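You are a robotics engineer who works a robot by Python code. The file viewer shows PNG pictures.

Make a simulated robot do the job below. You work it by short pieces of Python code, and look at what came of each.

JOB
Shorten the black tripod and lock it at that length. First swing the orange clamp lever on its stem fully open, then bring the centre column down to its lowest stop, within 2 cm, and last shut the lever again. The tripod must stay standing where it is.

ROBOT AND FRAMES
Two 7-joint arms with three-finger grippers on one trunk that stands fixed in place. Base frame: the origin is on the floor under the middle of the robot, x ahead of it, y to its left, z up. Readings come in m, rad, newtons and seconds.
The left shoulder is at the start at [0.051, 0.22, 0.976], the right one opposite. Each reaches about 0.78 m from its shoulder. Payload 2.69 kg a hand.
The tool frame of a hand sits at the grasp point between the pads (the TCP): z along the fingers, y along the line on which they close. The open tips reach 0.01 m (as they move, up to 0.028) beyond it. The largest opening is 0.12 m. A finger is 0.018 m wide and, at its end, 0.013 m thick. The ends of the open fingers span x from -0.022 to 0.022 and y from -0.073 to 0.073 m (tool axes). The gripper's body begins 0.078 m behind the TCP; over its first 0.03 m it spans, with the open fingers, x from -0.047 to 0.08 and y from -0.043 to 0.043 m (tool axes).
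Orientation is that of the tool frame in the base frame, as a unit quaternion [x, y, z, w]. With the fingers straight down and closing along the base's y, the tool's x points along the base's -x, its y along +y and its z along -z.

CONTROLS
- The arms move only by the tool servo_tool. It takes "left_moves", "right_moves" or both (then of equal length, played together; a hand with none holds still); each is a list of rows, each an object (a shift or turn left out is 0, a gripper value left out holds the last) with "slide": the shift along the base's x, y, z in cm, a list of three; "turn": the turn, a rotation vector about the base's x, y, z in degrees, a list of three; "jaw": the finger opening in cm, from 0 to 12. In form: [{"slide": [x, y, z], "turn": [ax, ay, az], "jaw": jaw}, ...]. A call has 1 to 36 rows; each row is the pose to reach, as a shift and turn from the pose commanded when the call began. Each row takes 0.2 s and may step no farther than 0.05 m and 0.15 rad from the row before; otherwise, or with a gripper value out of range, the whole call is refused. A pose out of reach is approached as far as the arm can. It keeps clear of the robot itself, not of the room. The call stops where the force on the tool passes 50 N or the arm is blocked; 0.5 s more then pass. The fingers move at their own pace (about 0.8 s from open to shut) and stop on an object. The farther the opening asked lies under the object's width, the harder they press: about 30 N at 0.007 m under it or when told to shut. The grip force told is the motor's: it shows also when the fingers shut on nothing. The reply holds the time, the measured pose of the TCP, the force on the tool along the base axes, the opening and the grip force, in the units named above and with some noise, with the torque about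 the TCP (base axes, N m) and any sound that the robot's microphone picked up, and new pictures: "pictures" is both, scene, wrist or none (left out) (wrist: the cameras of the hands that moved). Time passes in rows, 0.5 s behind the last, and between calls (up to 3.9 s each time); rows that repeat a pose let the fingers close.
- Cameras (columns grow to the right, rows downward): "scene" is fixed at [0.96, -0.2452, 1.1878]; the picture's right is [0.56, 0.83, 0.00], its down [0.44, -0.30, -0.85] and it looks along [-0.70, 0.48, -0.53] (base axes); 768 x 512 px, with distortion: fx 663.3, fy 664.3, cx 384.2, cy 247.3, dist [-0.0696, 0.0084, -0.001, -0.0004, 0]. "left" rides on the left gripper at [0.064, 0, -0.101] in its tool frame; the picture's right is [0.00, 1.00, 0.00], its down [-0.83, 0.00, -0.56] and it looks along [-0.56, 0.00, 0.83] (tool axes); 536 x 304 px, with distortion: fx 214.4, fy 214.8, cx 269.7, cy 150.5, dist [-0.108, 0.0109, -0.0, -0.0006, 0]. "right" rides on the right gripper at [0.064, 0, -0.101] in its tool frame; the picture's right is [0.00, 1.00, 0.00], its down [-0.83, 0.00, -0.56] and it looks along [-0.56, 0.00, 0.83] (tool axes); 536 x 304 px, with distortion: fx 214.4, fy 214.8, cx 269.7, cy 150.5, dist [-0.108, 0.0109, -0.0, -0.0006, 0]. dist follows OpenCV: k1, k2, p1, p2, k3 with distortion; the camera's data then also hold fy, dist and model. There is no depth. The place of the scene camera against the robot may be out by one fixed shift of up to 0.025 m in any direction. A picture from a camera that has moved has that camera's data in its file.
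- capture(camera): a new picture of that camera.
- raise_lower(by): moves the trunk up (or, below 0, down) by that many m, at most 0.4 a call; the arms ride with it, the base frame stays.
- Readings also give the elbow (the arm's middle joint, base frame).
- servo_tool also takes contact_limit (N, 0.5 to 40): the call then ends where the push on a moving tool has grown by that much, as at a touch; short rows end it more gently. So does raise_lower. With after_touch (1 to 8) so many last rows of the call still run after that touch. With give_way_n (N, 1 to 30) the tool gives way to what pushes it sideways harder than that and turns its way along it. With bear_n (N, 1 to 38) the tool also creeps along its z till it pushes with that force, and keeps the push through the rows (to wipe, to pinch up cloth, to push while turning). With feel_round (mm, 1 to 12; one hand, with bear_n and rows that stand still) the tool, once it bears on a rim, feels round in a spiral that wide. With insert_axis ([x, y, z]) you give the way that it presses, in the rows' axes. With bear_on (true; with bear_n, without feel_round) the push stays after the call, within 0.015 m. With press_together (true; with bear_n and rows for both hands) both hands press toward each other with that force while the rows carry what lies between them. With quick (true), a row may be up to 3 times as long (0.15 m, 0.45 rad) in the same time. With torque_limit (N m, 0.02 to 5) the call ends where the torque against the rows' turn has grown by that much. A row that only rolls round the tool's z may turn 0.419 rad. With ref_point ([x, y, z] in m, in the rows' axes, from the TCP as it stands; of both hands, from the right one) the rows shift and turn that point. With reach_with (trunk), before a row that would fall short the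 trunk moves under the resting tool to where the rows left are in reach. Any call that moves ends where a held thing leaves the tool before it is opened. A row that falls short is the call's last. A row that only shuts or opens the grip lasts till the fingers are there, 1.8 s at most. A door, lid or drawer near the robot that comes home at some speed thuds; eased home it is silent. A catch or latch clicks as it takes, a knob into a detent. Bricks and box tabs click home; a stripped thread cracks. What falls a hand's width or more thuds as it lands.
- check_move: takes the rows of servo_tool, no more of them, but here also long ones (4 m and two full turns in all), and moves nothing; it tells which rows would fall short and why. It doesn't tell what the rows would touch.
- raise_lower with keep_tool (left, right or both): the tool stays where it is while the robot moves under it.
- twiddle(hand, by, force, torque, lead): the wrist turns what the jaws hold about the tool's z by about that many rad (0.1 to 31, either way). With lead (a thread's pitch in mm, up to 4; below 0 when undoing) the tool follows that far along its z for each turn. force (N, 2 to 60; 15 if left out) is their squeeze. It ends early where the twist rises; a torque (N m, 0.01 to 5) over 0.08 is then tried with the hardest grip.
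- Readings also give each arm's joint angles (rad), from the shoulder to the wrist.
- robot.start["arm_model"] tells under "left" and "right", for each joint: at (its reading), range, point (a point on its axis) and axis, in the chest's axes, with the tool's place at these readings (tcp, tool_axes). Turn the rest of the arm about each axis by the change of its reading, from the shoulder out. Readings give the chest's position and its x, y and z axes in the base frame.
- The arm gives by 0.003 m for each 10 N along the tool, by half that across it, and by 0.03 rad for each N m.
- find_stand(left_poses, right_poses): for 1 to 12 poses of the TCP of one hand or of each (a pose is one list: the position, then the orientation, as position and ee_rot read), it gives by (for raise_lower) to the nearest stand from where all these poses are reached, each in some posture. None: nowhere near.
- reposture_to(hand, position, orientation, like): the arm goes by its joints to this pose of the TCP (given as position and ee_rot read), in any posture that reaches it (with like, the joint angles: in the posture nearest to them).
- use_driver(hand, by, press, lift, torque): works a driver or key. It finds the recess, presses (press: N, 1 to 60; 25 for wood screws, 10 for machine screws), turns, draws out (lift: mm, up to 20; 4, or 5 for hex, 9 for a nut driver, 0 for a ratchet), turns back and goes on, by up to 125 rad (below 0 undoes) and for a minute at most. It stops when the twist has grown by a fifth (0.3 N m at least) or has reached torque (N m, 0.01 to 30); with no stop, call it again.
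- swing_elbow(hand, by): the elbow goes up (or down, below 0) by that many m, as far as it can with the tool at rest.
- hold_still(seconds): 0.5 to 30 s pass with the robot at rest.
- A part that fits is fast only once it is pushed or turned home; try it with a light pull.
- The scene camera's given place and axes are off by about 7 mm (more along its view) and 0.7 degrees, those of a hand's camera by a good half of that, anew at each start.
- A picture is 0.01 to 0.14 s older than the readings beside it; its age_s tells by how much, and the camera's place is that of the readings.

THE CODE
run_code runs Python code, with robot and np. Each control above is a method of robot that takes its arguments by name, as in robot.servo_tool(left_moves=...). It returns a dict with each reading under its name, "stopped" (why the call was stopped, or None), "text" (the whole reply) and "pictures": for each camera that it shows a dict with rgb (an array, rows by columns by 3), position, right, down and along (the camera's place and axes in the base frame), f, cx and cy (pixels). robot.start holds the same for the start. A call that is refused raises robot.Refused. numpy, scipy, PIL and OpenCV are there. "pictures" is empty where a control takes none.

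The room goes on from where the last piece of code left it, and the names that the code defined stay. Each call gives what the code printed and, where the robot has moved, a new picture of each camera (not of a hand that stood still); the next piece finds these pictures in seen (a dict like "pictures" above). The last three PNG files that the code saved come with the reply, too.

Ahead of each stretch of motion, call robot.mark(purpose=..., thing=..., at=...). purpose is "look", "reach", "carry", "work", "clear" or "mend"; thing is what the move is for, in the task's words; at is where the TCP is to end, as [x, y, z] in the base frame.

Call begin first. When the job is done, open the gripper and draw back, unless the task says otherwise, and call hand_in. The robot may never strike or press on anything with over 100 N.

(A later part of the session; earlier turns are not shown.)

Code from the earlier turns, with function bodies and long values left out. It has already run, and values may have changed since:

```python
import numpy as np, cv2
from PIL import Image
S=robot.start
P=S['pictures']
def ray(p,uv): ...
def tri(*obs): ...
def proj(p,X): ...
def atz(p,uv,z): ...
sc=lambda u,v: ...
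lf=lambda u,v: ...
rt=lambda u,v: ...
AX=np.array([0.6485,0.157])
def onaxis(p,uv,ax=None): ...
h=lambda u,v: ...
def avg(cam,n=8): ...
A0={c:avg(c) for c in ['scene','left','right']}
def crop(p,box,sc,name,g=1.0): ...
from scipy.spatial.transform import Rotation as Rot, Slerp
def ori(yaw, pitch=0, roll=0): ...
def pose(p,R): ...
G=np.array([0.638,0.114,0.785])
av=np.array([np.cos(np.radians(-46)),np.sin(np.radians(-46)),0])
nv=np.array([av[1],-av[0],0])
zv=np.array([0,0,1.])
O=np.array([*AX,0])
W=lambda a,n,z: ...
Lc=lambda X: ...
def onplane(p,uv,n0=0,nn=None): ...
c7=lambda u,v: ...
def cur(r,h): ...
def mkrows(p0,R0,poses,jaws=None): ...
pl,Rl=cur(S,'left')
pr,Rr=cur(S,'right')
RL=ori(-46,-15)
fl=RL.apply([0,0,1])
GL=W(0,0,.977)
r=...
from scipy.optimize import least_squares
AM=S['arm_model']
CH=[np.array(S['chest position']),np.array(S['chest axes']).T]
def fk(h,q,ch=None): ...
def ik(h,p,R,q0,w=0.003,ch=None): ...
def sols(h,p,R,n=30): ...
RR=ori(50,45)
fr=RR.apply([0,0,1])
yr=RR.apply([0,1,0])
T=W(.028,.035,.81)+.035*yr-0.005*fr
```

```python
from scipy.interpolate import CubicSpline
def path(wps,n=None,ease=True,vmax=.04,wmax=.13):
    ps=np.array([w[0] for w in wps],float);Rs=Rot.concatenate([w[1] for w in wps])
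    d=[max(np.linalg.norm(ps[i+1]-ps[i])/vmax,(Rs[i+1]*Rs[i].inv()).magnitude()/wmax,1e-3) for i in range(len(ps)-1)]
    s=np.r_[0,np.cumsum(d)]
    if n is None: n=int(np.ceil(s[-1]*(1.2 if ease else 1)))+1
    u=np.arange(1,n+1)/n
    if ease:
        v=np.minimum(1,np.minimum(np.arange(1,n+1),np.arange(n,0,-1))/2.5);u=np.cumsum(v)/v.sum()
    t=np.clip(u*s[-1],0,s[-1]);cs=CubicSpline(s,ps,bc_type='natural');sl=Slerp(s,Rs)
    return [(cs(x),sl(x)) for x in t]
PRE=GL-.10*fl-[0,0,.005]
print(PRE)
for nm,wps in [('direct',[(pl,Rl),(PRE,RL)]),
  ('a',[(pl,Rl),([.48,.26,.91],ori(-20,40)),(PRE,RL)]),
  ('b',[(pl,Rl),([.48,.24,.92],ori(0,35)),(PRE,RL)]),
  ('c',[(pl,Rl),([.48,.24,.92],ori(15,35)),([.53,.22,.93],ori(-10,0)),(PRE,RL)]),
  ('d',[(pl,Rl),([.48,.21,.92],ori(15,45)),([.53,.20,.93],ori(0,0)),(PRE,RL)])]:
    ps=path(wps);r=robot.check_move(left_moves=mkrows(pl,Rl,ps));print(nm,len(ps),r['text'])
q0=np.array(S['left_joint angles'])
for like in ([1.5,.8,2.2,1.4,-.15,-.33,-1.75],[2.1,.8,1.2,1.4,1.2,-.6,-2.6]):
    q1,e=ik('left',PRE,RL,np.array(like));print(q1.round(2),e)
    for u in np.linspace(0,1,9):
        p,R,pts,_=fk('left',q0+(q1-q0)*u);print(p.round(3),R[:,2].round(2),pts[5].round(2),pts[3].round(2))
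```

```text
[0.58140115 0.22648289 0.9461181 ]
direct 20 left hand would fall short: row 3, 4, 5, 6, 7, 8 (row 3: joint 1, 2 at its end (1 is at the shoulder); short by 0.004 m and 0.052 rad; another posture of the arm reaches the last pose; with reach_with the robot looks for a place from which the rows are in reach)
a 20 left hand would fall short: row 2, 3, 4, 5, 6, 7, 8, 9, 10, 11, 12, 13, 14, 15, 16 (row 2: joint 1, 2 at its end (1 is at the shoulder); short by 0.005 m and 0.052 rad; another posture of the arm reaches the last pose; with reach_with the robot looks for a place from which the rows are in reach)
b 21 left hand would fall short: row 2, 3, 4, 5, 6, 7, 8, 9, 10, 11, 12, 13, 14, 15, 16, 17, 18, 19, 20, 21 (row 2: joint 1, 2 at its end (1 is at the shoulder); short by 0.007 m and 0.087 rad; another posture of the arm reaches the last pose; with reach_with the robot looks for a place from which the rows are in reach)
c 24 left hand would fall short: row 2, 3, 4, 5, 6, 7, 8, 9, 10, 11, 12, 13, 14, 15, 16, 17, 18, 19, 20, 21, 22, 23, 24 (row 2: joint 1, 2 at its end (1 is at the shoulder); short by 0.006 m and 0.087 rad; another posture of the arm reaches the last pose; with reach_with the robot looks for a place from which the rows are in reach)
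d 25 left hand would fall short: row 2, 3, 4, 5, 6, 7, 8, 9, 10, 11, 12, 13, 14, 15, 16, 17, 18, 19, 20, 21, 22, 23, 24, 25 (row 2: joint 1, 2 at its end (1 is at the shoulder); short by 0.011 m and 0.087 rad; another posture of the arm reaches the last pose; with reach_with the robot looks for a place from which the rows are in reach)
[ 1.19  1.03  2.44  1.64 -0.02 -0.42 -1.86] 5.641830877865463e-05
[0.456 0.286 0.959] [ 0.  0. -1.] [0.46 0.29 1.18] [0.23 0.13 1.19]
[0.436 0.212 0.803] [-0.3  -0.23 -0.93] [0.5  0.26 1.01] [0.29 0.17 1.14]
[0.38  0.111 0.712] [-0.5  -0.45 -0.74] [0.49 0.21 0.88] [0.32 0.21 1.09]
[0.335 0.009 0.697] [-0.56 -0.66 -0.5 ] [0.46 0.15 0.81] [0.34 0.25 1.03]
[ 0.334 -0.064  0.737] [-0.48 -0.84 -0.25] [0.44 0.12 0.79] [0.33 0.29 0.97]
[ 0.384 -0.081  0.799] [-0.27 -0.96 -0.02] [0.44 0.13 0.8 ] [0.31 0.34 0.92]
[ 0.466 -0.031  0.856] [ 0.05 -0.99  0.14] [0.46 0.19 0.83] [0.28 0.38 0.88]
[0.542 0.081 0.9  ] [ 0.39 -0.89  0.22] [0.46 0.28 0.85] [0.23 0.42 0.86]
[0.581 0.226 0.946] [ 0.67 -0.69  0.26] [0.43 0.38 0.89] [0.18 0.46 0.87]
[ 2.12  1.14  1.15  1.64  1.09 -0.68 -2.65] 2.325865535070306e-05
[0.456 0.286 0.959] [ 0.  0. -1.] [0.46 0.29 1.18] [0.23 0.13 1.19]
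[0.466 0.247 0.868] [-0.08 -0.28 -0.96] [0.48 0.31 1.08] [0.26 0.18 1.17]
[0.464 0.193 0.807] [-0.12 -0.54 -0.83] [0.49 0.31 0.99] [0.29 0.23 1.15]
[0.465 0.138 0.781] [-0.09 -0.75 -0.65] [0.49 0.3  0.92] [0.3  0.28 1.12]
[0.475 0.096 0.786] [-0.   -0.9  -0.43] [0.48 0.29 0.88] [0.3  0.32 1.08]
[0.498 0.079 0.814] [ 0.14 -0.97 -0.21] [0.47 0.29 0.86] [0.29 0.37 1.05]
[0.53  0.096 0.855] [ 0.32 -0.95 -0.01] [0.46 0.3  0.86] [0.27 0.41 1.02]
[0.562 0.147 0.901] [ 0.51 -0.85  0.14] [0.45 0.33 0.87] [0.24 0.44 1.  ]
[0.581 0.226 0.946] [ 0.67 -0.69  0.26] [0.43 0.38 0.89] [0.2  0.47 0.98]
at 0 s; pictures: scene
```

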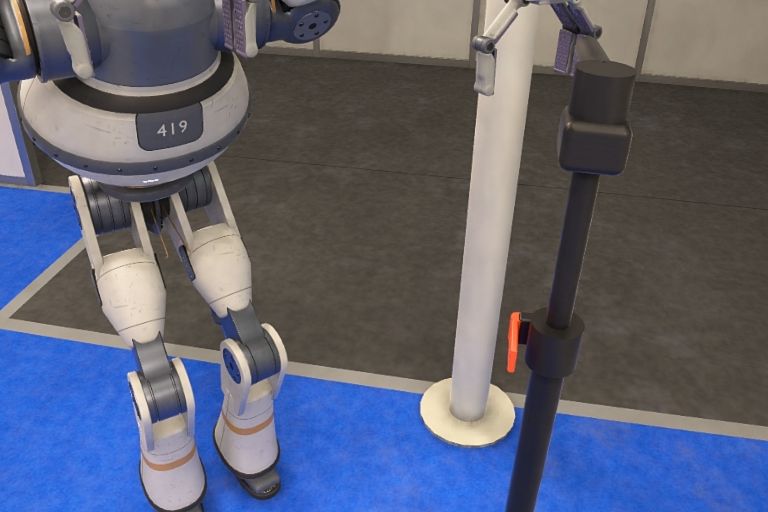

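```python
def boxpts(x,y,z,st=.008):
    g=[np.linspace(a,b,max(2,int((b-a)/st)+1)) for a,b in (x,y,z)]
    return np.stack(np.meshgrid(*g),-1).reshape(-1,3)
def handpts(w=.12,tip=None):
    tip=np.interp(w,[0,.04,.07,.1,.12],[.028,.028,.025,.018,.01]) if tip is None else tip
    return np.vstack([boxpts((-.022,.022),(w/2,w/2+.013),(tip-.045,tip),.004),boxpts((-.009,.009),(-w/2-.013,-w/2),(tip-.045,tip),.004),
      boxpts((-.025,.025),(w/2,w/2+.022),(tip-.065,tip-.045),.005),boxpts((-.012,.012),(-w/2-.022,-w/2),(tip-.065,tip-.045),.005),
      boxpts((-.047,.08),(-.043,.043),(-.108,-.078)),boxpts((-.05,.09),(-.047,.047),(-.14,-.108)),boxpts((-.05,.05),(-.05,.05),(-.26,-.14),.012)])
def seg(X,a,b,r):
    d=b-a;t=np.clip((X-a)@d/(d@d),0,1);return np.linalg.norm(X-a-t[:,None]*d,axis=1)-r
def cyl(X,z0,z1,r):
    dr=np.linalg.norm(X[:,:2]-O[:2],axis=1)-r;dz=np.maximum(z0-X[:,2],X[:,2]-z1)
    return np.where((dr>0)&(dz>0),np.hypot(dr,dz),np.maximum(dr,dz))
def clear(p,R,w=.12,dz=0):
    X=R.apply(handpts(w))+p
    return dict(handle=seg(X,W(0,0,1.024+dz),W(-.17,0,1.013+dz),.011).min().round(3),head=cyl(X,.958+dz,1.046+dz,.028).min().round(3),col=cyl(X,.3,.96+dz,.012).min().round(3),collar=cyl(X,.757,.807,.0245).min().round(3))
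cands={'e':[(pl,Rl),([.465,.29,.90],ori(-30,65)),([.51,.27,.895],ori(-46,25)),(PRE,RL)],
 'f':[(pl,Rl),([.47,.29,.90],ori(-22,65)),([.52,.27,.90],ori(-40,25)),(PRE,RL)],
 'g':[(pl,Rl),([.49,.29,.90],ori(-30,50)),(PRE,RL)],
 'h':[(pl,Rl),([.48,.28,.90],ori(-35,52)),(PRE,RL)]}
for nm,wps in cands.items():
    ps=path(wps);r=robot.check_move(left_moves=mkrows(pl,Rl,ps));print(nm,len(ps),r['text'])
    print([float(clear(*x)['handle']) for x in ps])
print(clear(GL,RL,.05))
```

```text
e 21 left hand would fall short: row 3, 4, 5 (row 3: joint 1, 2 at its end (1 is at the shoulder); short by 0.006 m and 0.052 rad; another posture of the arm reaches the last pose; with reach_with the robot looks for a place from which the rows are in reach)
[0.024, 0.025, 0.028, 0.032, 0.038, 0.042, 0.046, 0.052, 0.057, 0.061, 0.063, 0.064, 0.063, 0.061, 0.059, 0.055, 0.05, 0.044, 0.039, 0.035, 0.033]
f 20 left hand would fall short: row 3, 4, 5, 6 (row 3: joint 1, 2 at its end (1 is at the shoulder); short by 0.013 m and 0.105 rad; another posture of the arm reaches the last pose; with reach_with the robot looks for a place from which the rows are in reach)
[0.024, 0.024, 0.027, 0.033, 0.039, 0.044, 0.05, 0.054, 0.057, 0.058, 0.058, 0.056, 0.054, 0.051, 0.048, 0.044, 0.04, 0.036, 0.034, 0.033]
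g 20 left hand would fall short: row 4 (row 4: joint 1, 2 at its end (1 is at the shoulder); short by 0.009 m and 0.105 rad; another posture of the arm reaches the last pose; with reach_with the robot looks for a place from which the rows are in reach)
[0.024, 0.024, 0.026, 0.029, 0.034, 0.038, 0.043, 0.047, 0.05, 0.053, 0.054, 0.055, 0.054, 0.052, 0.048, 0.045, 0.041, 0.036, 0.034, 0.033]
h 21 left hand would fall short: row 3, 4, 5, 6 (row 3: joint 1, 2 at its end (1 is at the shoulder); short by 0.005 m and 0.052 rad; another posture of the arm reaches the last pose; with reach_with the robot looks for a place from which the rows are in reach)
[0.024, 0.025, 0.028, 0.031, 0.035, 0.039, 0.043, 0.045, 0.046, 0.05, 0.052, 0.053, 0.053, 0.052, 0.05, 0.047, 0.043, 0.039, 0.036, 0.034, 0.033]
{'handle': np.float64(0.005), 'head': np.float64(-0.003), 'col': np.float64(0.013), 'collar': np.float64(0.079)}
at 0 s; pictures: scene
```

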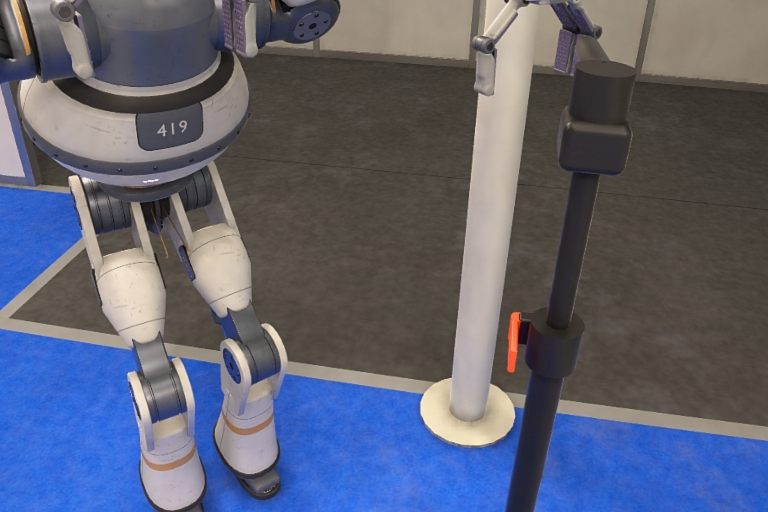

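```python
RL=ori(-46,-19);fl=RL.apply([0,0,1]);GL=W(-.003,0,.979);PRE=GL-.085*fl-[0,0,.003]
RR=ori(44,52);fr=RR.apply([0,0,1])
def hookpose(corner,R,w):
    tip=np.interp(w,[0,.04,.07,.1,.12],[.028,.028,.025,.018,.01])
    return corner-R.apply([.009,-w/2,tip])
HK=hookpose(W(.028,.021,.786),RR,.065);print(HK,Lc(HK),clear(HK,RR,.065))
PR=HK-.065*fr
wl=[(pl,Rl),([.47,.29,.905],ori(-15,76)),([.51,.275,.89],ori(-38,32)),(PRE,RL)]
wr=[(pr,Rr),(PR-.05*fr,ori(41,55)),(PR,RR)]
L=path(wl);Rp=path(wr,n=len(L))
print(len(L),[float(clear(*x)['handle']) for x in L])
print([float(min(clear(*x).values())) for x in Rp])
jl=list(np.linspace(12,8.5,len(L)));jr=list(np.linspace(12,6.5,len(L)))
r=robot.check_move(left_moves=mkrows(pl,Rl,L+[(GL,RL)],jl+[5]),right_moves=mkrows(pr,Rr,Rp+[(HK,RR)],jr+[6.5]));print(r['text'])
from scipy.spatial import cKDTree
def hh(a,b,wa,wb): return cKDTree(a[1].apply(handpts(wa))+a[0]).query(b[1].apply(handpts(wb))+b[0])[0].min().round(3)
print([float(hh(a,b,x/100,y/100)) for a,b,x,y in zip(L,Rp,jl,jr)],hh((GL,RL),(HK,RR),.05,.065),hh((GL,RL),(PR,RR),.085,.065))
```

```text
[0.62407635 0.13967009 0.81163523] [-0.0045  0.0296  0.8116] {'handle': np.float64(0.091), 'head': np.float64(0.041), 'col': np.float64(0.017), 'collar': np.float64(0.004)}
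21 [0.021, 0.019, 0.022, 0.027, 0.035, 0.042, 0.05, 0.055, 0.058, 0.059, 0.059, 0.058, 0.057, 0.055, 0.051, 0.047, 0.043, 0.039, 0.036, 0.035, 0.035]
[0.244, 0.234, 0.221, 0.209, 0.196, 0.183, 0.17, 0.157, 0.146, 0.134, 0.123, 0.112, 0.103, 0.094, 0.088, 0.085, 0.081, 0.072, 0.063, 0.056, 0.053]
every row is in reach
[0.21, 0.207, 0.199, 0.192, 0.188, 0.184, 0.179, 0.173, 0.166, 0.157, 0.143, 0.127, 0.109, 0.091, 0.074, 0.062, 0.048, 0.034, 0.029, 0.035, 0.029] 0.01 0.008
at 0 s; pictures: scene
```

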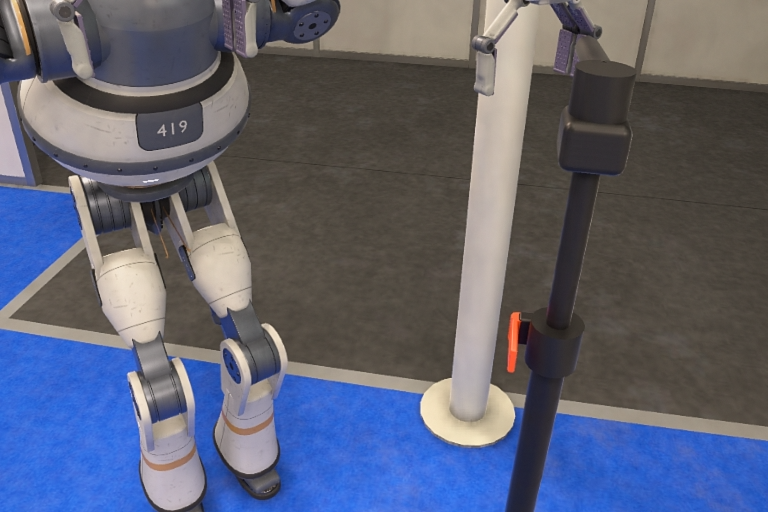

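```python
RR=ori(44,47);fr=RR.apply([0,0,1])
HK=hookpose(W(.028,.020,.786),RR,.065);PR=HK+.06*nv+.035*zv
wr=[(pr,Rr),(PR+.05*nv+.04*zv,ori(38,53)),(PR,RR)]
Rp=path(wr,n=len(L))
print(hh((GL,RL),(HK,RR),.05,.065),hh((GL,RL),(PR,RR),.085,.065),min(hh(a,b,x/100,y/100) for a,b,x,y in zip(L,Rp,jl,jr)))
r=robot.check_move(left_moves=mkrows(pl,Rl,L+[(GL,RL)],jl+[5]),right_moves=mkrows(pr,Rr,Rp+[(HK,RR)],jr+[6.5]));print(r['text'])
assert 'every row' in r['text']
robot.mark(purpose='reach',thing='head of the centre column and orange clamp lever',at=[float(x) for x in PRE])
r=robot.servo_tool(left_moves=mkrows(pl,Rl,L,jl),right_moves=mkrows(pr,Rr,Rp,jr));print(r['text'])
CMD={'left':(PRE,RL),'right':(PR,RR)};print(PRE,PR)
```

```text
0.012 0.032 0.057
every row is in reach
time_s: 5.0
left_position: [0.5903, 0.2198, 0.9488]
left_ee_rot: [0.226, 0.535, -0.318, 0.749]
left_contact_force: [-0.1, -0.8, -0.7]
left_torque: [-0.01, 0.03, -0.01]
left_width: 0.0843
left_grip_force: 0.1
left_joint angles: [2.55, 0.178, -0.321, 1.592, 2.229, -1.794, -2.594]
left_elbow: [0.314, 0.281, 1.0954]
right_position: [0.5807, 0.0992, 0.8448]
right_ee_rot: [-0.346, 0.864, 0.137, 0.337]
right_contact_force: [-1.2, -0.7, -0.1]
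right_torque: [0.01, 0.01, -0.03]
right_width: 0.0652
right_grip_force: 0.0
right_joint angles: [2.196, 0.162, 1.426, 1.337, 1.401, 0.824, -2.595]
right_elbow: [0.3393, -0.2388, 1.0203]
left joints allow a turn about the tool's z of: [0.524, -5.76]
right joints allow a turn about the tool's z of: [6.109, -0.349]
trunk travel left (down, up): [-0.347, 0.091]
chest position: [0.0321, -0.0012, 0.984]
chest axes: [[0.8979, 0.0, -0.4402], [0.0, 1.0, 0.0001], [0.4402, -0.0001, 0.8979]]
[0.59058697 0.2169707  0.94832671] [0.58005167 0.09715595 0.8457875 ]
at 5 s; pictures: scene, right, left
```

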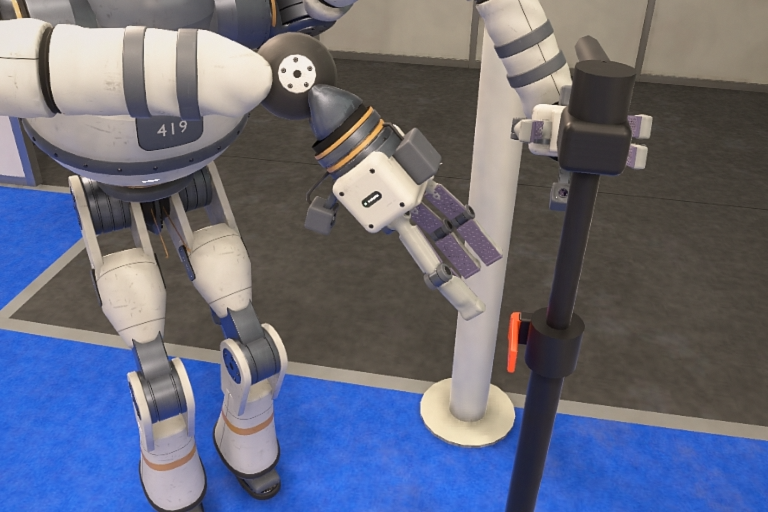

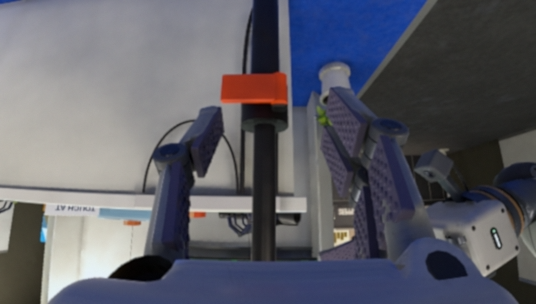

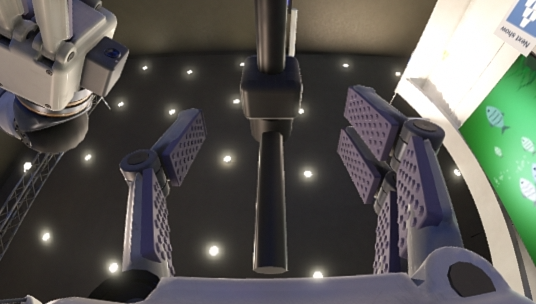

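```python
A1={c:avg(c,6) for c in ['scene','left','right']}
crop(A1['right'],(190,50,320,160),8,'a.png',.6)
crop(A1['left'],(210,30,330,290),4,'b.png',.6)
crop(A1['scene'],(400,200,620,400),5,'c.png',.7)
for c in ['left','right']: print({k:v for k,v in A1[c].items() if k in('position','right','down','along')})
print(robot.capture(camera='left')['text'])
```

```text
{'position': array([0.539 , 0.2722, 0.8564]), 'right': array([0.719 , 0.695 , 0.0028]), 'down': array([-0.5544,  0.5712,  0.6053]), 'along': array([ 0.419 , -0.4367,  0.796 ])}
{'position': array([0.4979, 0.018 , 0.8753]), 'right': array([-0.6941,  0.7198, -0.001 ]), 'down': array([0.168 , 0.1634, 0.9721]), 'along': array([ 0.6999,  0.6746, -0.2344])}
taken
at 5 s; pictures: a.png, b.png, c.png
```

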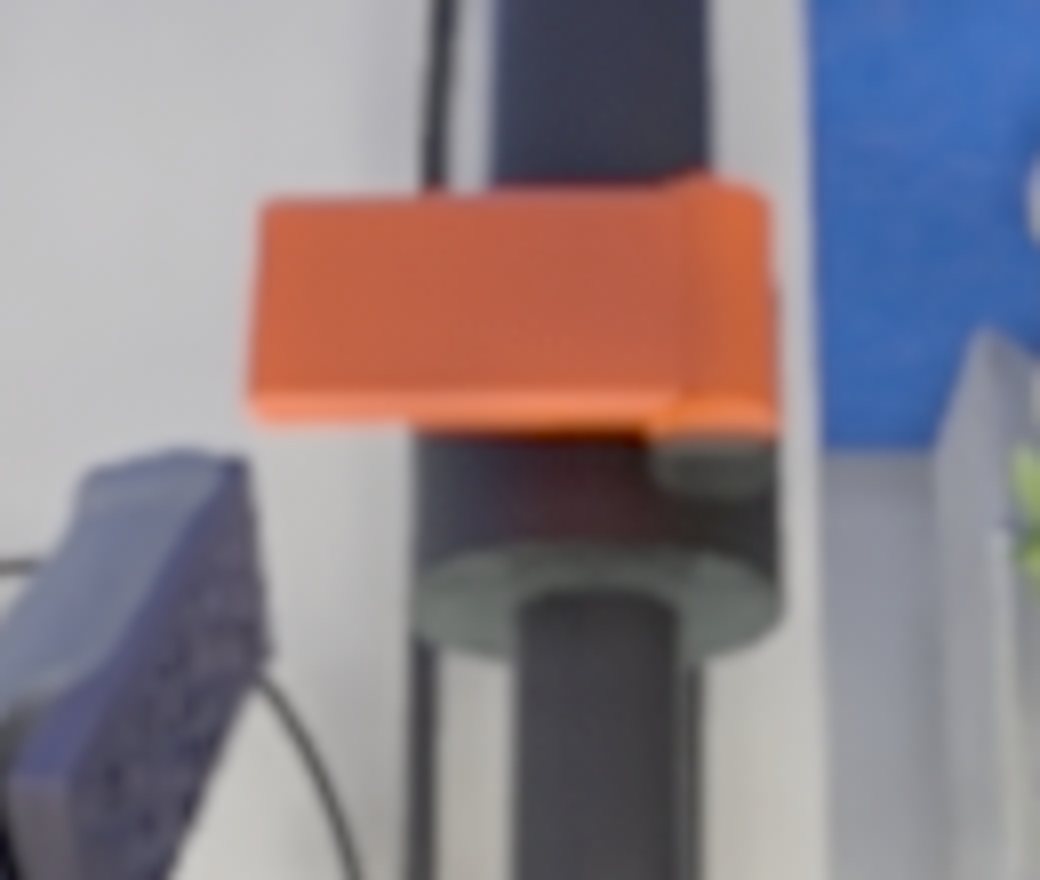

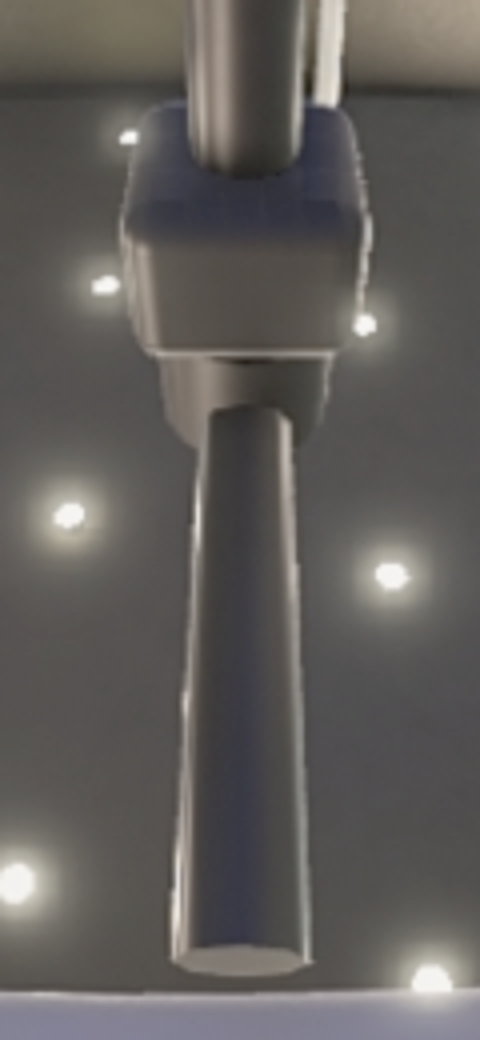

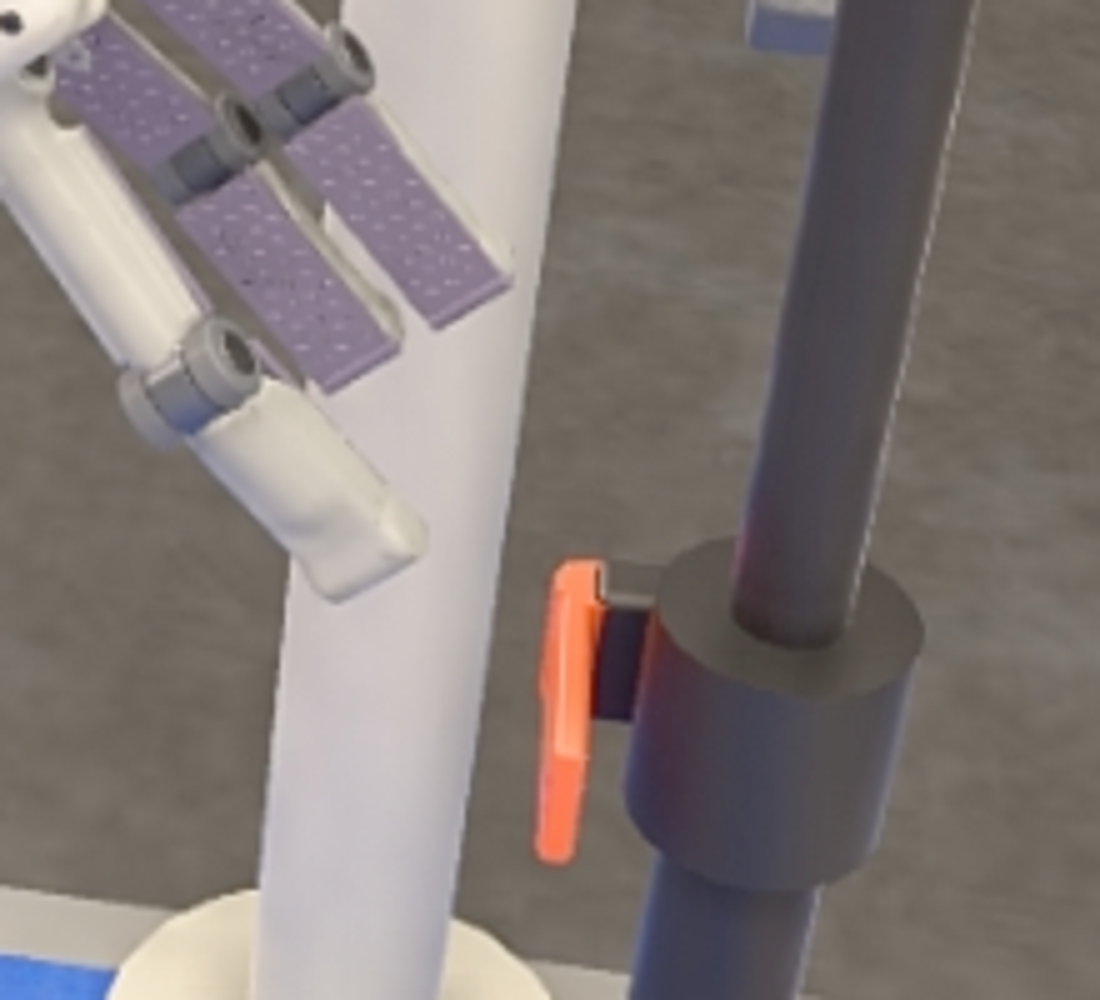

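```python
r8=lambda u,v:(190+u/8-.5,50+v/8-.5); l4=lambda u,v:(210+u/4-.5,30+v/4-.5); s5=lambda u,v:(400+u/5-.5,200+v/5-.5)
for nm,uv,n0 in [('tip bot out',(260,200),.040),('tip top out',(246,396),.040),('tip top in',(255,422),.035),('hinge end bot',(768,195),.038),('hinge end top',(780,415),.038),('hinge c top',(722,418),.038),('collar l',(413,605),0),('collar r',(786,605),0),('col l',(516,750),0),('col r',(675,750),0)]:
    print(nm,Lc(onplane(A1['right'],r8(*uv),n0)))
print('tip top',Lc(tri((A1['right'],r8(250,408)),(P['scene'],sc(262,487)),(P['left'],lf(203,475)))[0]))
print('collar',Lc(tri((A1['right'],r8(600,603)),(P['scene'],sc(528,320)),(P['left'],lf(422,508)))[0]))
for nm,uv,a0 in [('col l',(187,60),0),('col r',(306,60),0),('box l',(122,235),-.02),('box r',(372,235),-.02),('box bot',(246,235),-.025),('box top',(246,356),-.024),('handle root',(248,405),-.022),('col top',(246,178),-.011)]:
    print(nm,Lc(onplane(A1['left'],l4(*uv),a0,av)))
print('handle end',tri((A1['left'],l4(241,960)),(A1['scene'],(587,46))),Lc(tri((A1['left'],l4(241,960)),(A1['scene'],(587,46)))[0]))
pr1,Rr1=cur(r,'right');pl1,Rl1=cur(r,'left')
def tips(p,R,w,t): return p+R.apply([[.009,-w/2,t],[-.009,-w/2,t],[.022,w/2,t],[.004,w/2,t],[-.004,w/2,t],[-.022,w/2,t]])
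X=tips(pr1,Rr1,.0652,.024)
print((proj(A1['right'],X)+.5-[190,50])*8); print(proj(A1['right'],X))
print((proj(A1['scene'],X)+.5-[400,200])*5)
X=tips(pl1,Rl1,.0843,.021);print(proj(A1['left'],X))
def overlay(p,X,box,s,name,g=.7):
    a=(255*(p['rgb']/255.)**g).astype(np.uint8);im=Image.fromarray(a).crop(box);im=np.array(im.resize((im.width*s,im.height*s),Image.BICUBIC))
    for u in (proj(p,X)+.5-box[:2])*s: cv2.circle(im,(int(u[0]),int(u[1])),3,(0,255,0),-1)
    Image.fromarray(im).save(name)
overlay(A1['left'],X,(160,60,420,200),5,'a.png');overlay(A1['right'],tips(pr1,Rr1,.0652,.024),(160,60,420,200),5,'b.png')
```

```text
tip bot out [0.0377 0.04   0.7666]
tip top out [0.0376 0.04   0.7906]
tip top in [0.0377 0.035  0.7912]
hinge end bot [-0.0185  0.038   0.765 ]
hinge end top [-0.0192  0.038   0.792 ]
hinge c top [-0.013   0.038   0.7924]
collar l [0.0246 0.     0.7995]
collar r [-0.0227 -0.      0.7995]
col l [0.0111 0.     0.8185]
col r [-0.0086 -0.      0.8185]
tip top [0.0373 0.0371 0.7946]
collar [ 6.000e-04 -5.000e-04  8.031e-01]
col l [0.     0.009  0.9334]
col r [-0.     -0.0135  0.9334]
box l [-0.02    0.0222  0.9588]
box r [-0.02   -0.0267  0.9589]
box bot [-0.025  -0.002   0.9553]
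box top [-0.024  -0.0021  0.9879]
handle root [-0.022  -0.0026  1.0058]
col top [-0.011  -0.0021  0.9521]
handle end (array([0.5548, 0.2567, 1.0258]), [0.001, 0.001]) [-0.1368 -0.0019  1.0258]
[[ 243.79169304  511.42929668]
 [ 268.67921574  707.66520294]
 [1087.84548176  358.56409434]
 [1056.90843555  573.55242901]
 [1044.02457734  660.34471909]
 [1016.96928077  837.92688535]]
[[219.97396163 113.42866208]
 [223.08490197 137.95815037]
 [325.48068522  94.32051179]
 [321.61355444 121.19405363]
 [320.00307217 132.04308989]
 [316.6211601  154.24086067]]
[[338.71738701 587.66171266]
 [417.71747829 542.58835384]
 [322.77349911 417.61970515]
 [394.20349541 374.43086908]
 [426.54996529 354.85925381]
 [500.71064815 309.95466156]]
[[202.56007375 115.58048453]
 [207.19702537 140.58718863]
 [342.79783716  94.91187458]
 [337.92504578 122.55338136]
 [335.89383049 133.67946209]
 [331.6280675  156.37732608]]
at 5 s; pictures: a.png, b.png
```

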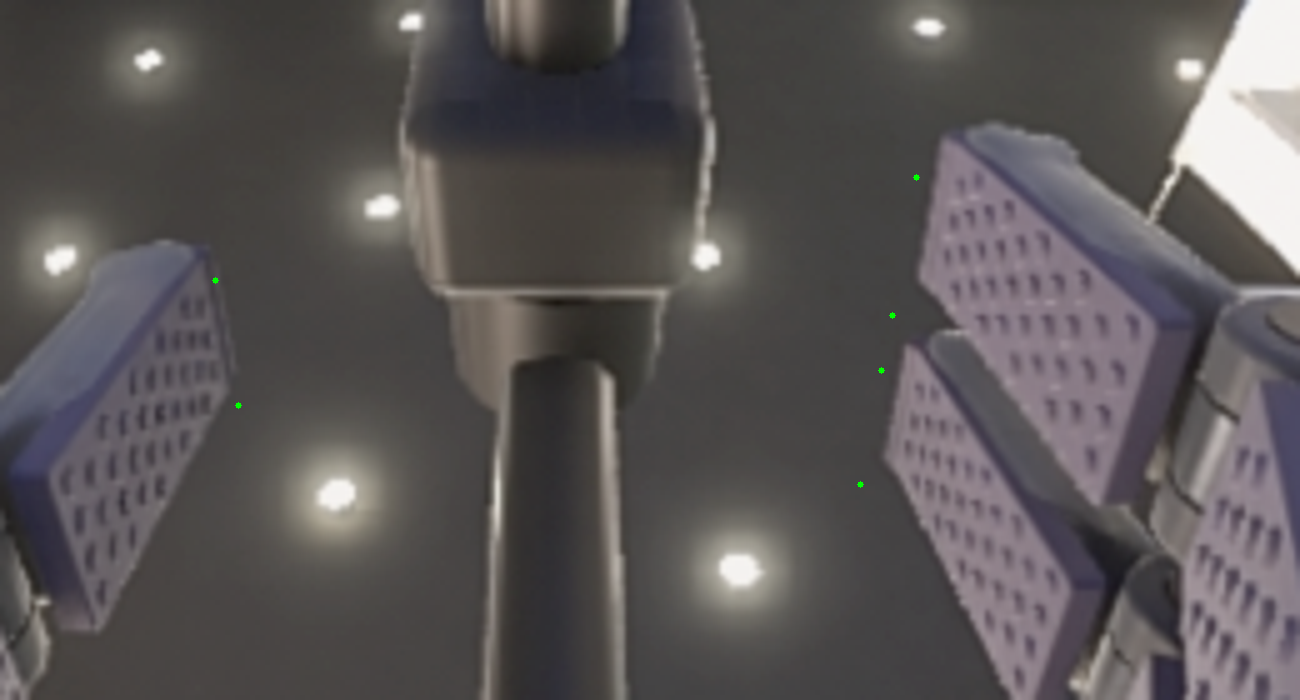

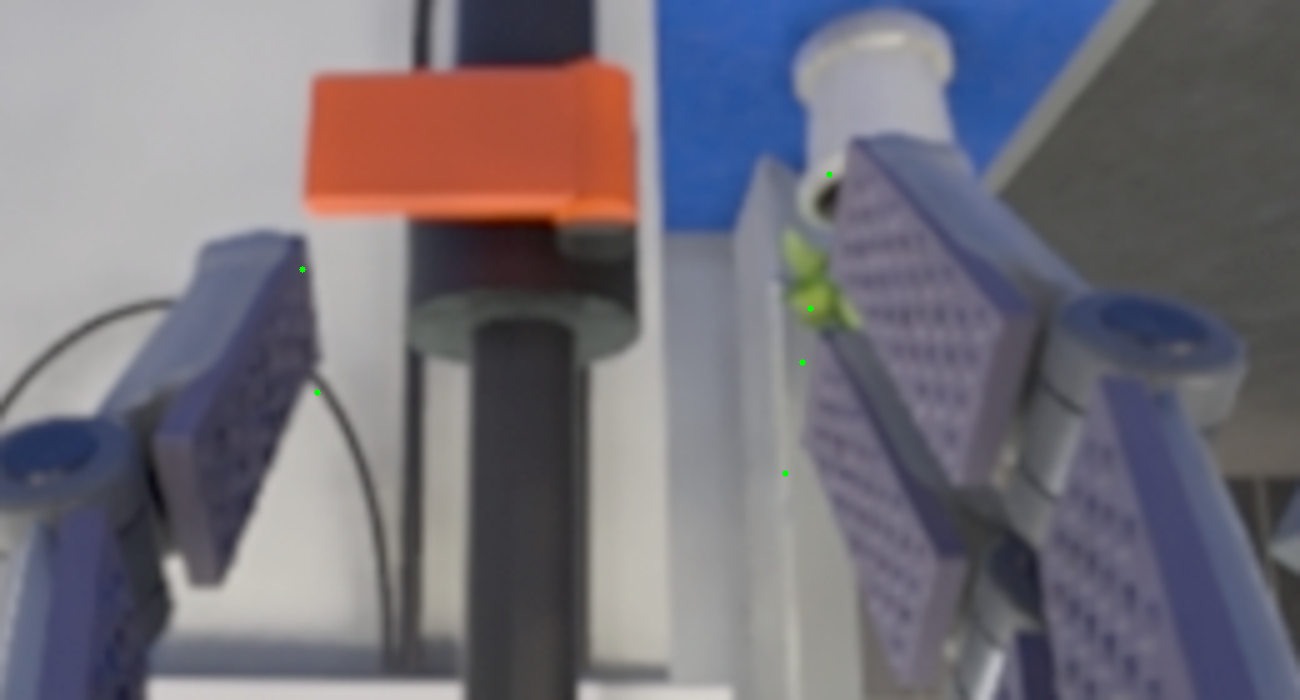

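```python
o5=lambda u,v:(160+u/5-.5,60+v/5-.5)
for nm,a,b in [('thumb up',s5(428,533),r8(270,660)),('f low',s5(328,393),o5(853,140)),('f up',s5(512,283),o5(803,437))]:
    x,e=tri((A1['scene'],a),(A1['right'],b));print(nm,Lc(x),e,Rr1.inv().apply(x-pr1).round(4))
for nm,a,b in [('tip top',s5(570,755),r8(249,408)),('tip bot',s5(553,862),r8(262,208)),('hinge top',s5(580,575),r8(722,418)),('collar',s5(790,618),r8(600,603))]:
    x,e=tri((A1['scene'],a),(A1['right'],b));print(nm,Lc(x),e)
print(Lc(pr1),Lc(PR),Lc(pl1),Lc(PRE))
GL=W(-.006,-.0005,.971)
r_=robot.check_move(left_moves=mkrows(*CMD['left'],path([CMD['left'],(GL,RL)],n=5)+[(GL-zv*d,RL) for d in np.linspace(.01,.15,15)]));print(r_['text'])
```

```text
thumb up [0.0256 0.0656 0.8311] [0.0028, 0.0028] [-0.008  -0.0311  0.0259]
f low [-0.0428  0.0894  0.8113] [0.0034, 0.0034] [0.0233 0.0371 0.0243]
f up [-0.0432  0.0551  0.8402] [0.0043, 0.0043] [-0.0215  0.0379  0.0263]
tip top [0.036  0.0366 0.7932] [0.0031, 0.0031]
tip bot [0.0364 0.037  0.7683] [0.0027, 0.0027]
hinge top [-0.0148  0.0368  0.795 ] [0.0034, 0.0034]
collar [-0.001  -0.0022  0.8014] [0.0033, 0.0033]
[-0.0055  0.0889  0.8448] [-0.0045  0.0908  0.8458] [-0.0856 -0.0018  0.9488] [-0.0834  0.      0.9483]
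every row is in reach
at 5 s; pictures: scene
```

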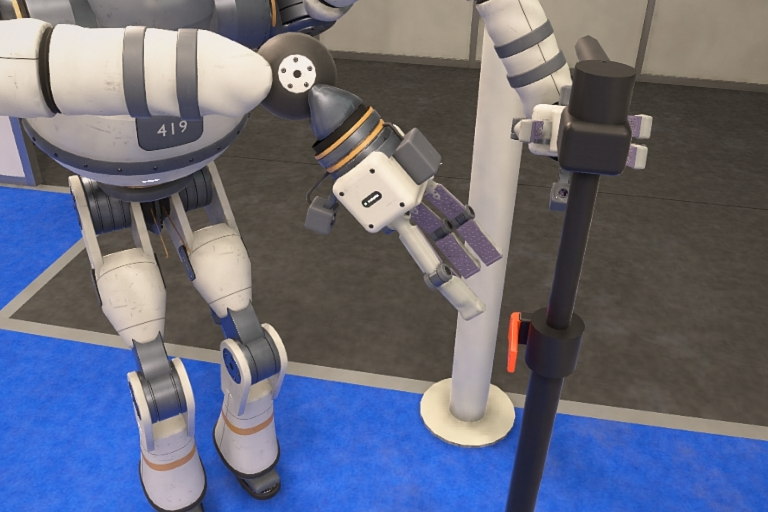

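```python
def move(left=None,right=None,jl=None,jr=None,**kw):
    a={}
    if left: a['left_moves']=mkrows(*CMD['left'],left,jl)
    if right: a['right_moves']=mkrows(*CMD['right'],right,jr)
    r=robot.servo_tool(**a,**kw)
    for h,ps in (('left',left),('right',right)):
        if ps: CMD[h]=ps[-1] if not r['stopped'] else cur(r,h)
    show(r);return r
def show(r):
    print('stopped:',r['stopped'])
    print('\n'.join(l for l in r['text'].split('\n') if not l.startswith(('left_','right_','chest','trunk'))))
    for h in ('left','right'):
        F=np.array(r[h+'_contact_force']);Tq=np.array(r[h+'_torque']);f=cur(r,h)[1].apply([0,0,1])
        print(h,'anz',Lc(np.array(r[h+'_position'])),'cmd',Lc(CMD[h][0]),'yaw/pitch',np.degrees([np.arctan2(f[1],f[0]),-np.arcsin(f[2])]).round(1),'F anz',np.round([F@av,F@nv,F[2]],1),'T',np.round([Tq@av,Tq@nv,Tq[2]],2),'w',r[h+'_width'],r[h+'_grip_force'],'q',r[h+'_joint angles'])
GL=W(-.006,.0003,.969)
robot.mark(purpose='reach',thing='head of the centre column',at=[float(x) for x in GL])
ps=path([CMD['left'],(GL,RL)],n=6)
r=move(left=ps+[(GL,RL)],jl=[8.5,8.5,8.2,7.8,7.2,6.6,0])
```

```text
stopped: None
time_s: 7.7
left joints allow a turn about the tool's z of: [0.698, -5.76]
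left anz [-8.10e-03 -3.00e-04  9.69e-01] cmd [-6.00e-03  3.00e-04  9.69e-01] yaw/pitch [-45.9 -19.3] F anz [ 0.5 -0.6  0.1] T [ 0.1   0.1  -0.33] w 0.0503 29.5 q [2.522, 0.077, -0.229, 1.41, 2.339, -1.604, -2.52]
right anz [-0.0057  0.0889  0.8449] cmd [-0.0045  0.0908  0.8458] yaw/pitch [43.9 47.3] F anz [-0.8  1.  -0.4] T [-0.01 -0.02  0.03] w 0.0652 0.1 q [2.196, 0.162, 1.426, 1.337, 1.401, 0.824, -2.595]
at 8 s; pictures: scene, left
```

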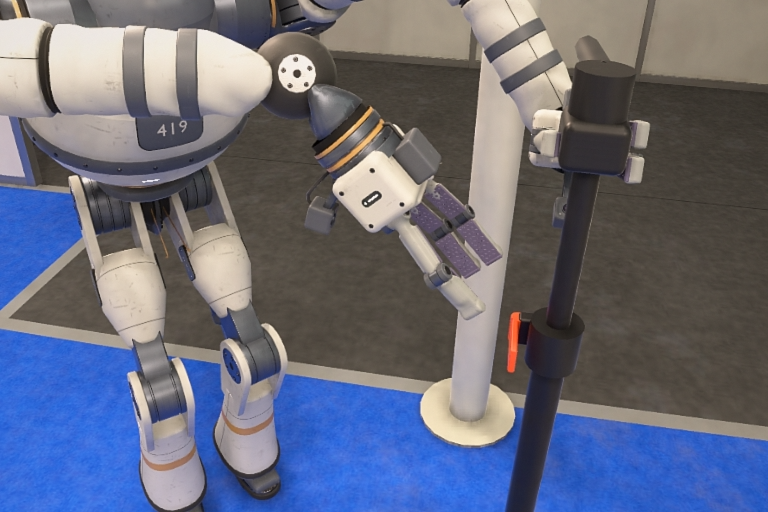

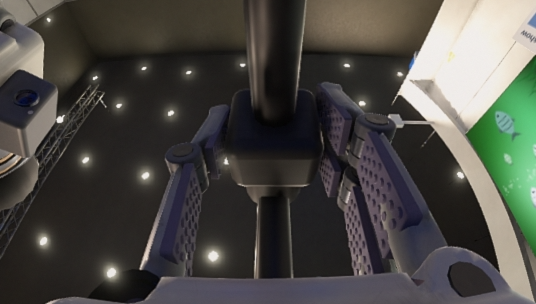

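```python
HK=hookpose(W(.029,.019,.780),RR,.065)
robot.mark(purpose='reach',thing='orange clamp lever',at=[float(x) for x in HK])
ps=path([CMD['right'],(HK-.036*fr,RR),(HK-.016*fr,RR),(HK,RR)],n=8)
print([Lc(p+R.apply([.009,-.0325,.026])) for p,R in ps])
r=move(right=ps,contact_limit=5)
A2={c:avg(c,4) for c in ['scene','right']}
crop(A2['right'],(160,50,380,200),5,'a.png',.6)
crop(A2['scene'],(440,250,620,400),6,'b.png',.7)
```

```text
[array([0.0282, 0.0749, 0.8195]), array([0.0285, 0.0655, 0.8169]), array([0.0288, 0.0544, 0.8128]), array([0.029 , 0.0445, 0.807 ]), array([0.029 , 0.0361, 0.7989]), array([0.029 , 0.0283, 0.7899]), array([0.029 , 0.0219, 0.783 ]), array([0.029 , 0.0187, 0.7796])]
stopped: stopped in row 7 (right hand): the force on the tool changed by as much as was asked; the commanded pose now lies on the row's line, as far along as the tool got
time_s: 10.8
right joints allow a turn about the tool's z of: [5.934, -0.175]
stopped in row 7 (right hand): the force on the tool changed by as much as was asked; the commanded pose now lies on the row's line, as far along as the tool got
left anz [-8.50e-03 -4.00e-04  9.69e-01] cmd [-6.00e-03  3.00e-04  9.69e-01] yaw/pitch [-46.  -19.2] F anz [ 0.3 -0.4  0.6] T [ 0.04 -0.07 -0.17] w 0.0503 29.8 q [2.522, 0.077, -0.229, 1.41, 2.339, -1.604, -2.524]
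right anz [-0.004   0.0442  0.8206] cmd [-0.004   0.0442  0.8206] yaw/pitch [43.9 47.2] F anz [-0.2 -0.8  1.4] T [0.02 0.02 0.05] w 0.0652 0.1 q [2.11, -0.012, 1.44, 1.016, 1.471, 0.787, -2.78]
at 11 s; pictures: scene, right, a.png, b.png
```

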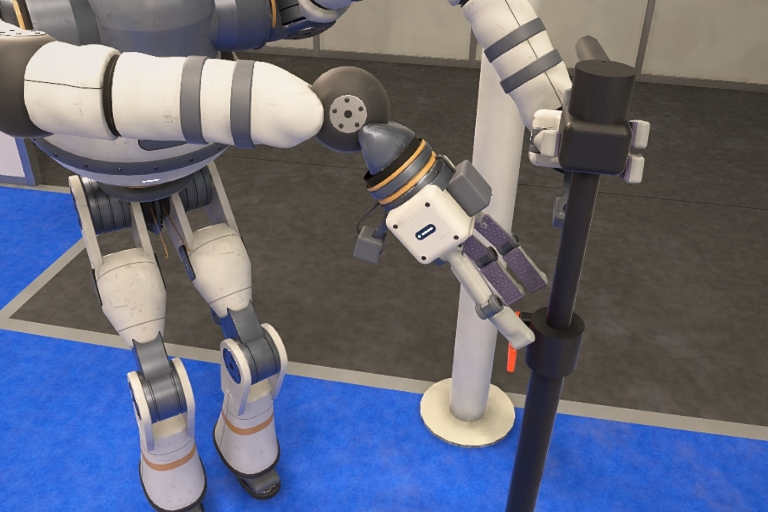

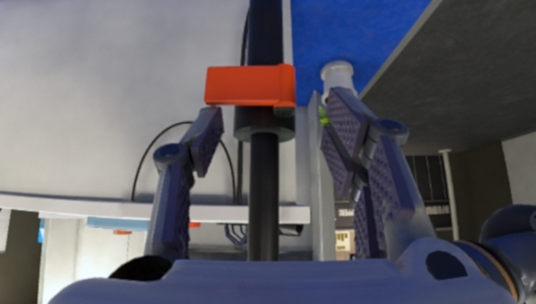

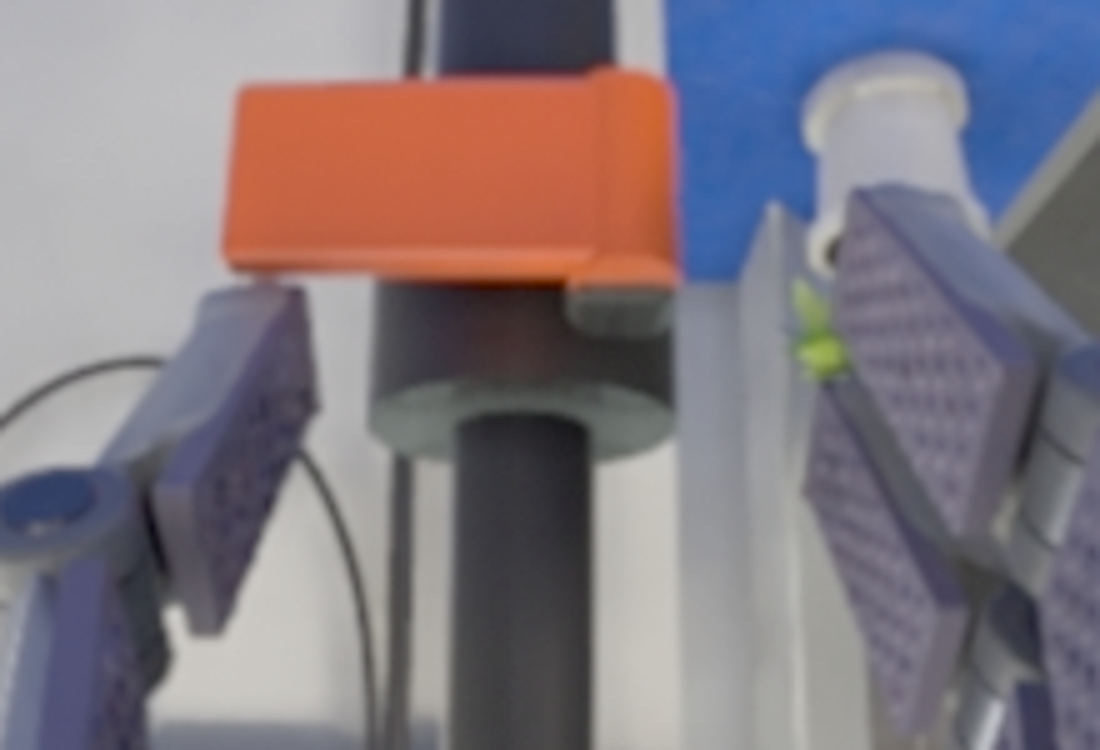

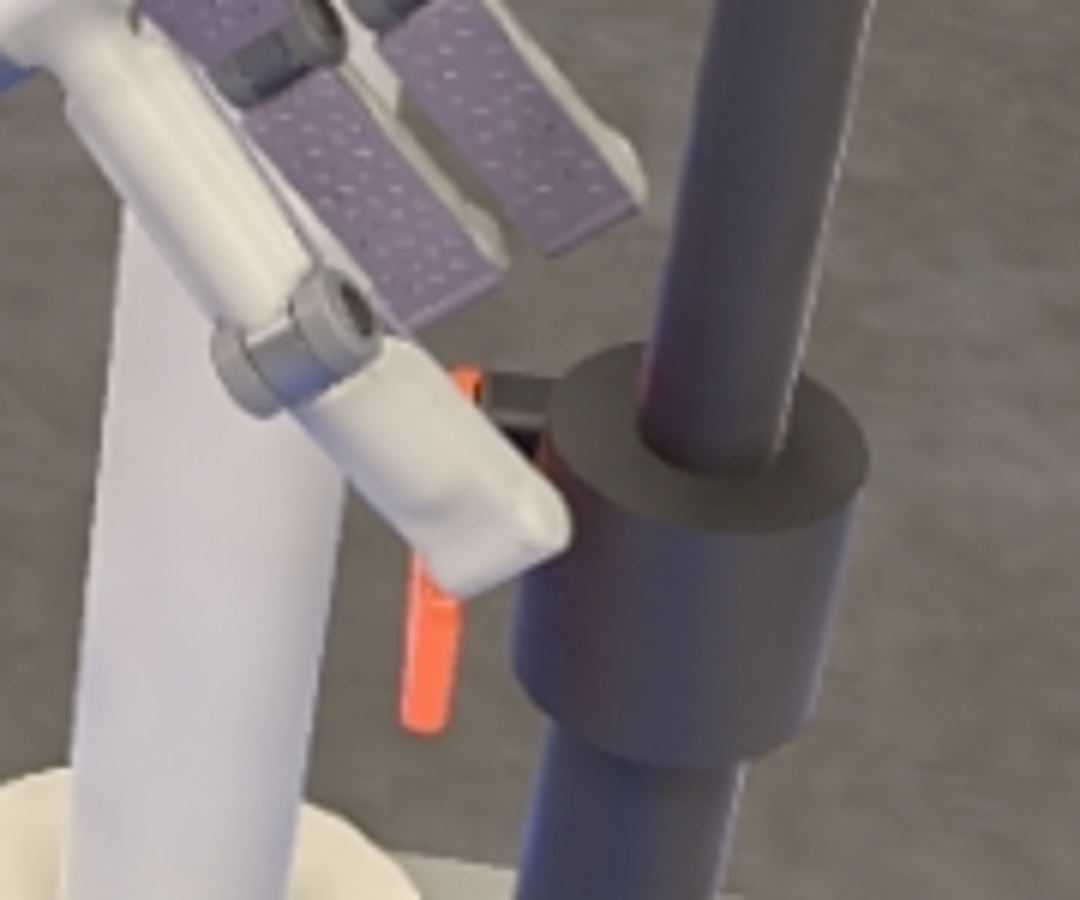

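```python
p0=CMD['right'][0]
HK=p0-.0185*nv-.0145*zv
robot.mark(purpose='reach',thing='orange clamp lever',at=[float(x) for x in HK])
ps=[(p0-.005*nv,RR),(p0-.010*nv-.004*zv,RR),(p0-.0145*nv-.009*zv,RR),(HK,RR)]
r=move(right=ps,contact_limit=6)
A2={c:avg(c,4) for c in ['scene','right']}
crop(A2['right'],(160,50,380,200),5,'a.png',.6)
crop(A2['scene'],(440,250,620,400),6,'b.png',.7)
```

```text
stopped: None
time_s: 12.2
right joints allow a turn about the tool's z of: [5.934, 0.0]
left anz [-8.50e-03 -4.00e-04  9.69e-01] cmd [-6.00e-03  3.00e-04  9.69e-01] yaw/pitch [-46.  -19.2] F anz [-1.3 -0.   0.3] T [ 0.09  0.05 -0.04] w 0.0503 29.5 q [2.522, 0.077, -0.229, 1.41, 2.339, -1.604, -2.524]
right anz [-0.0035  0.024   0.8052] cmd [-0.004   0.0257  0.8061] yaw/pitch [44.3 47.2] F anz [0.4 0.3 0.7] T [0.02 0.01 0.02] w 0.0652 0.0 q [2.056, -0.106, 1.463, 0.829, 1.518, 0.773, -2.916]
at 12 s; pictures: scene, right, a.png, b.png
```

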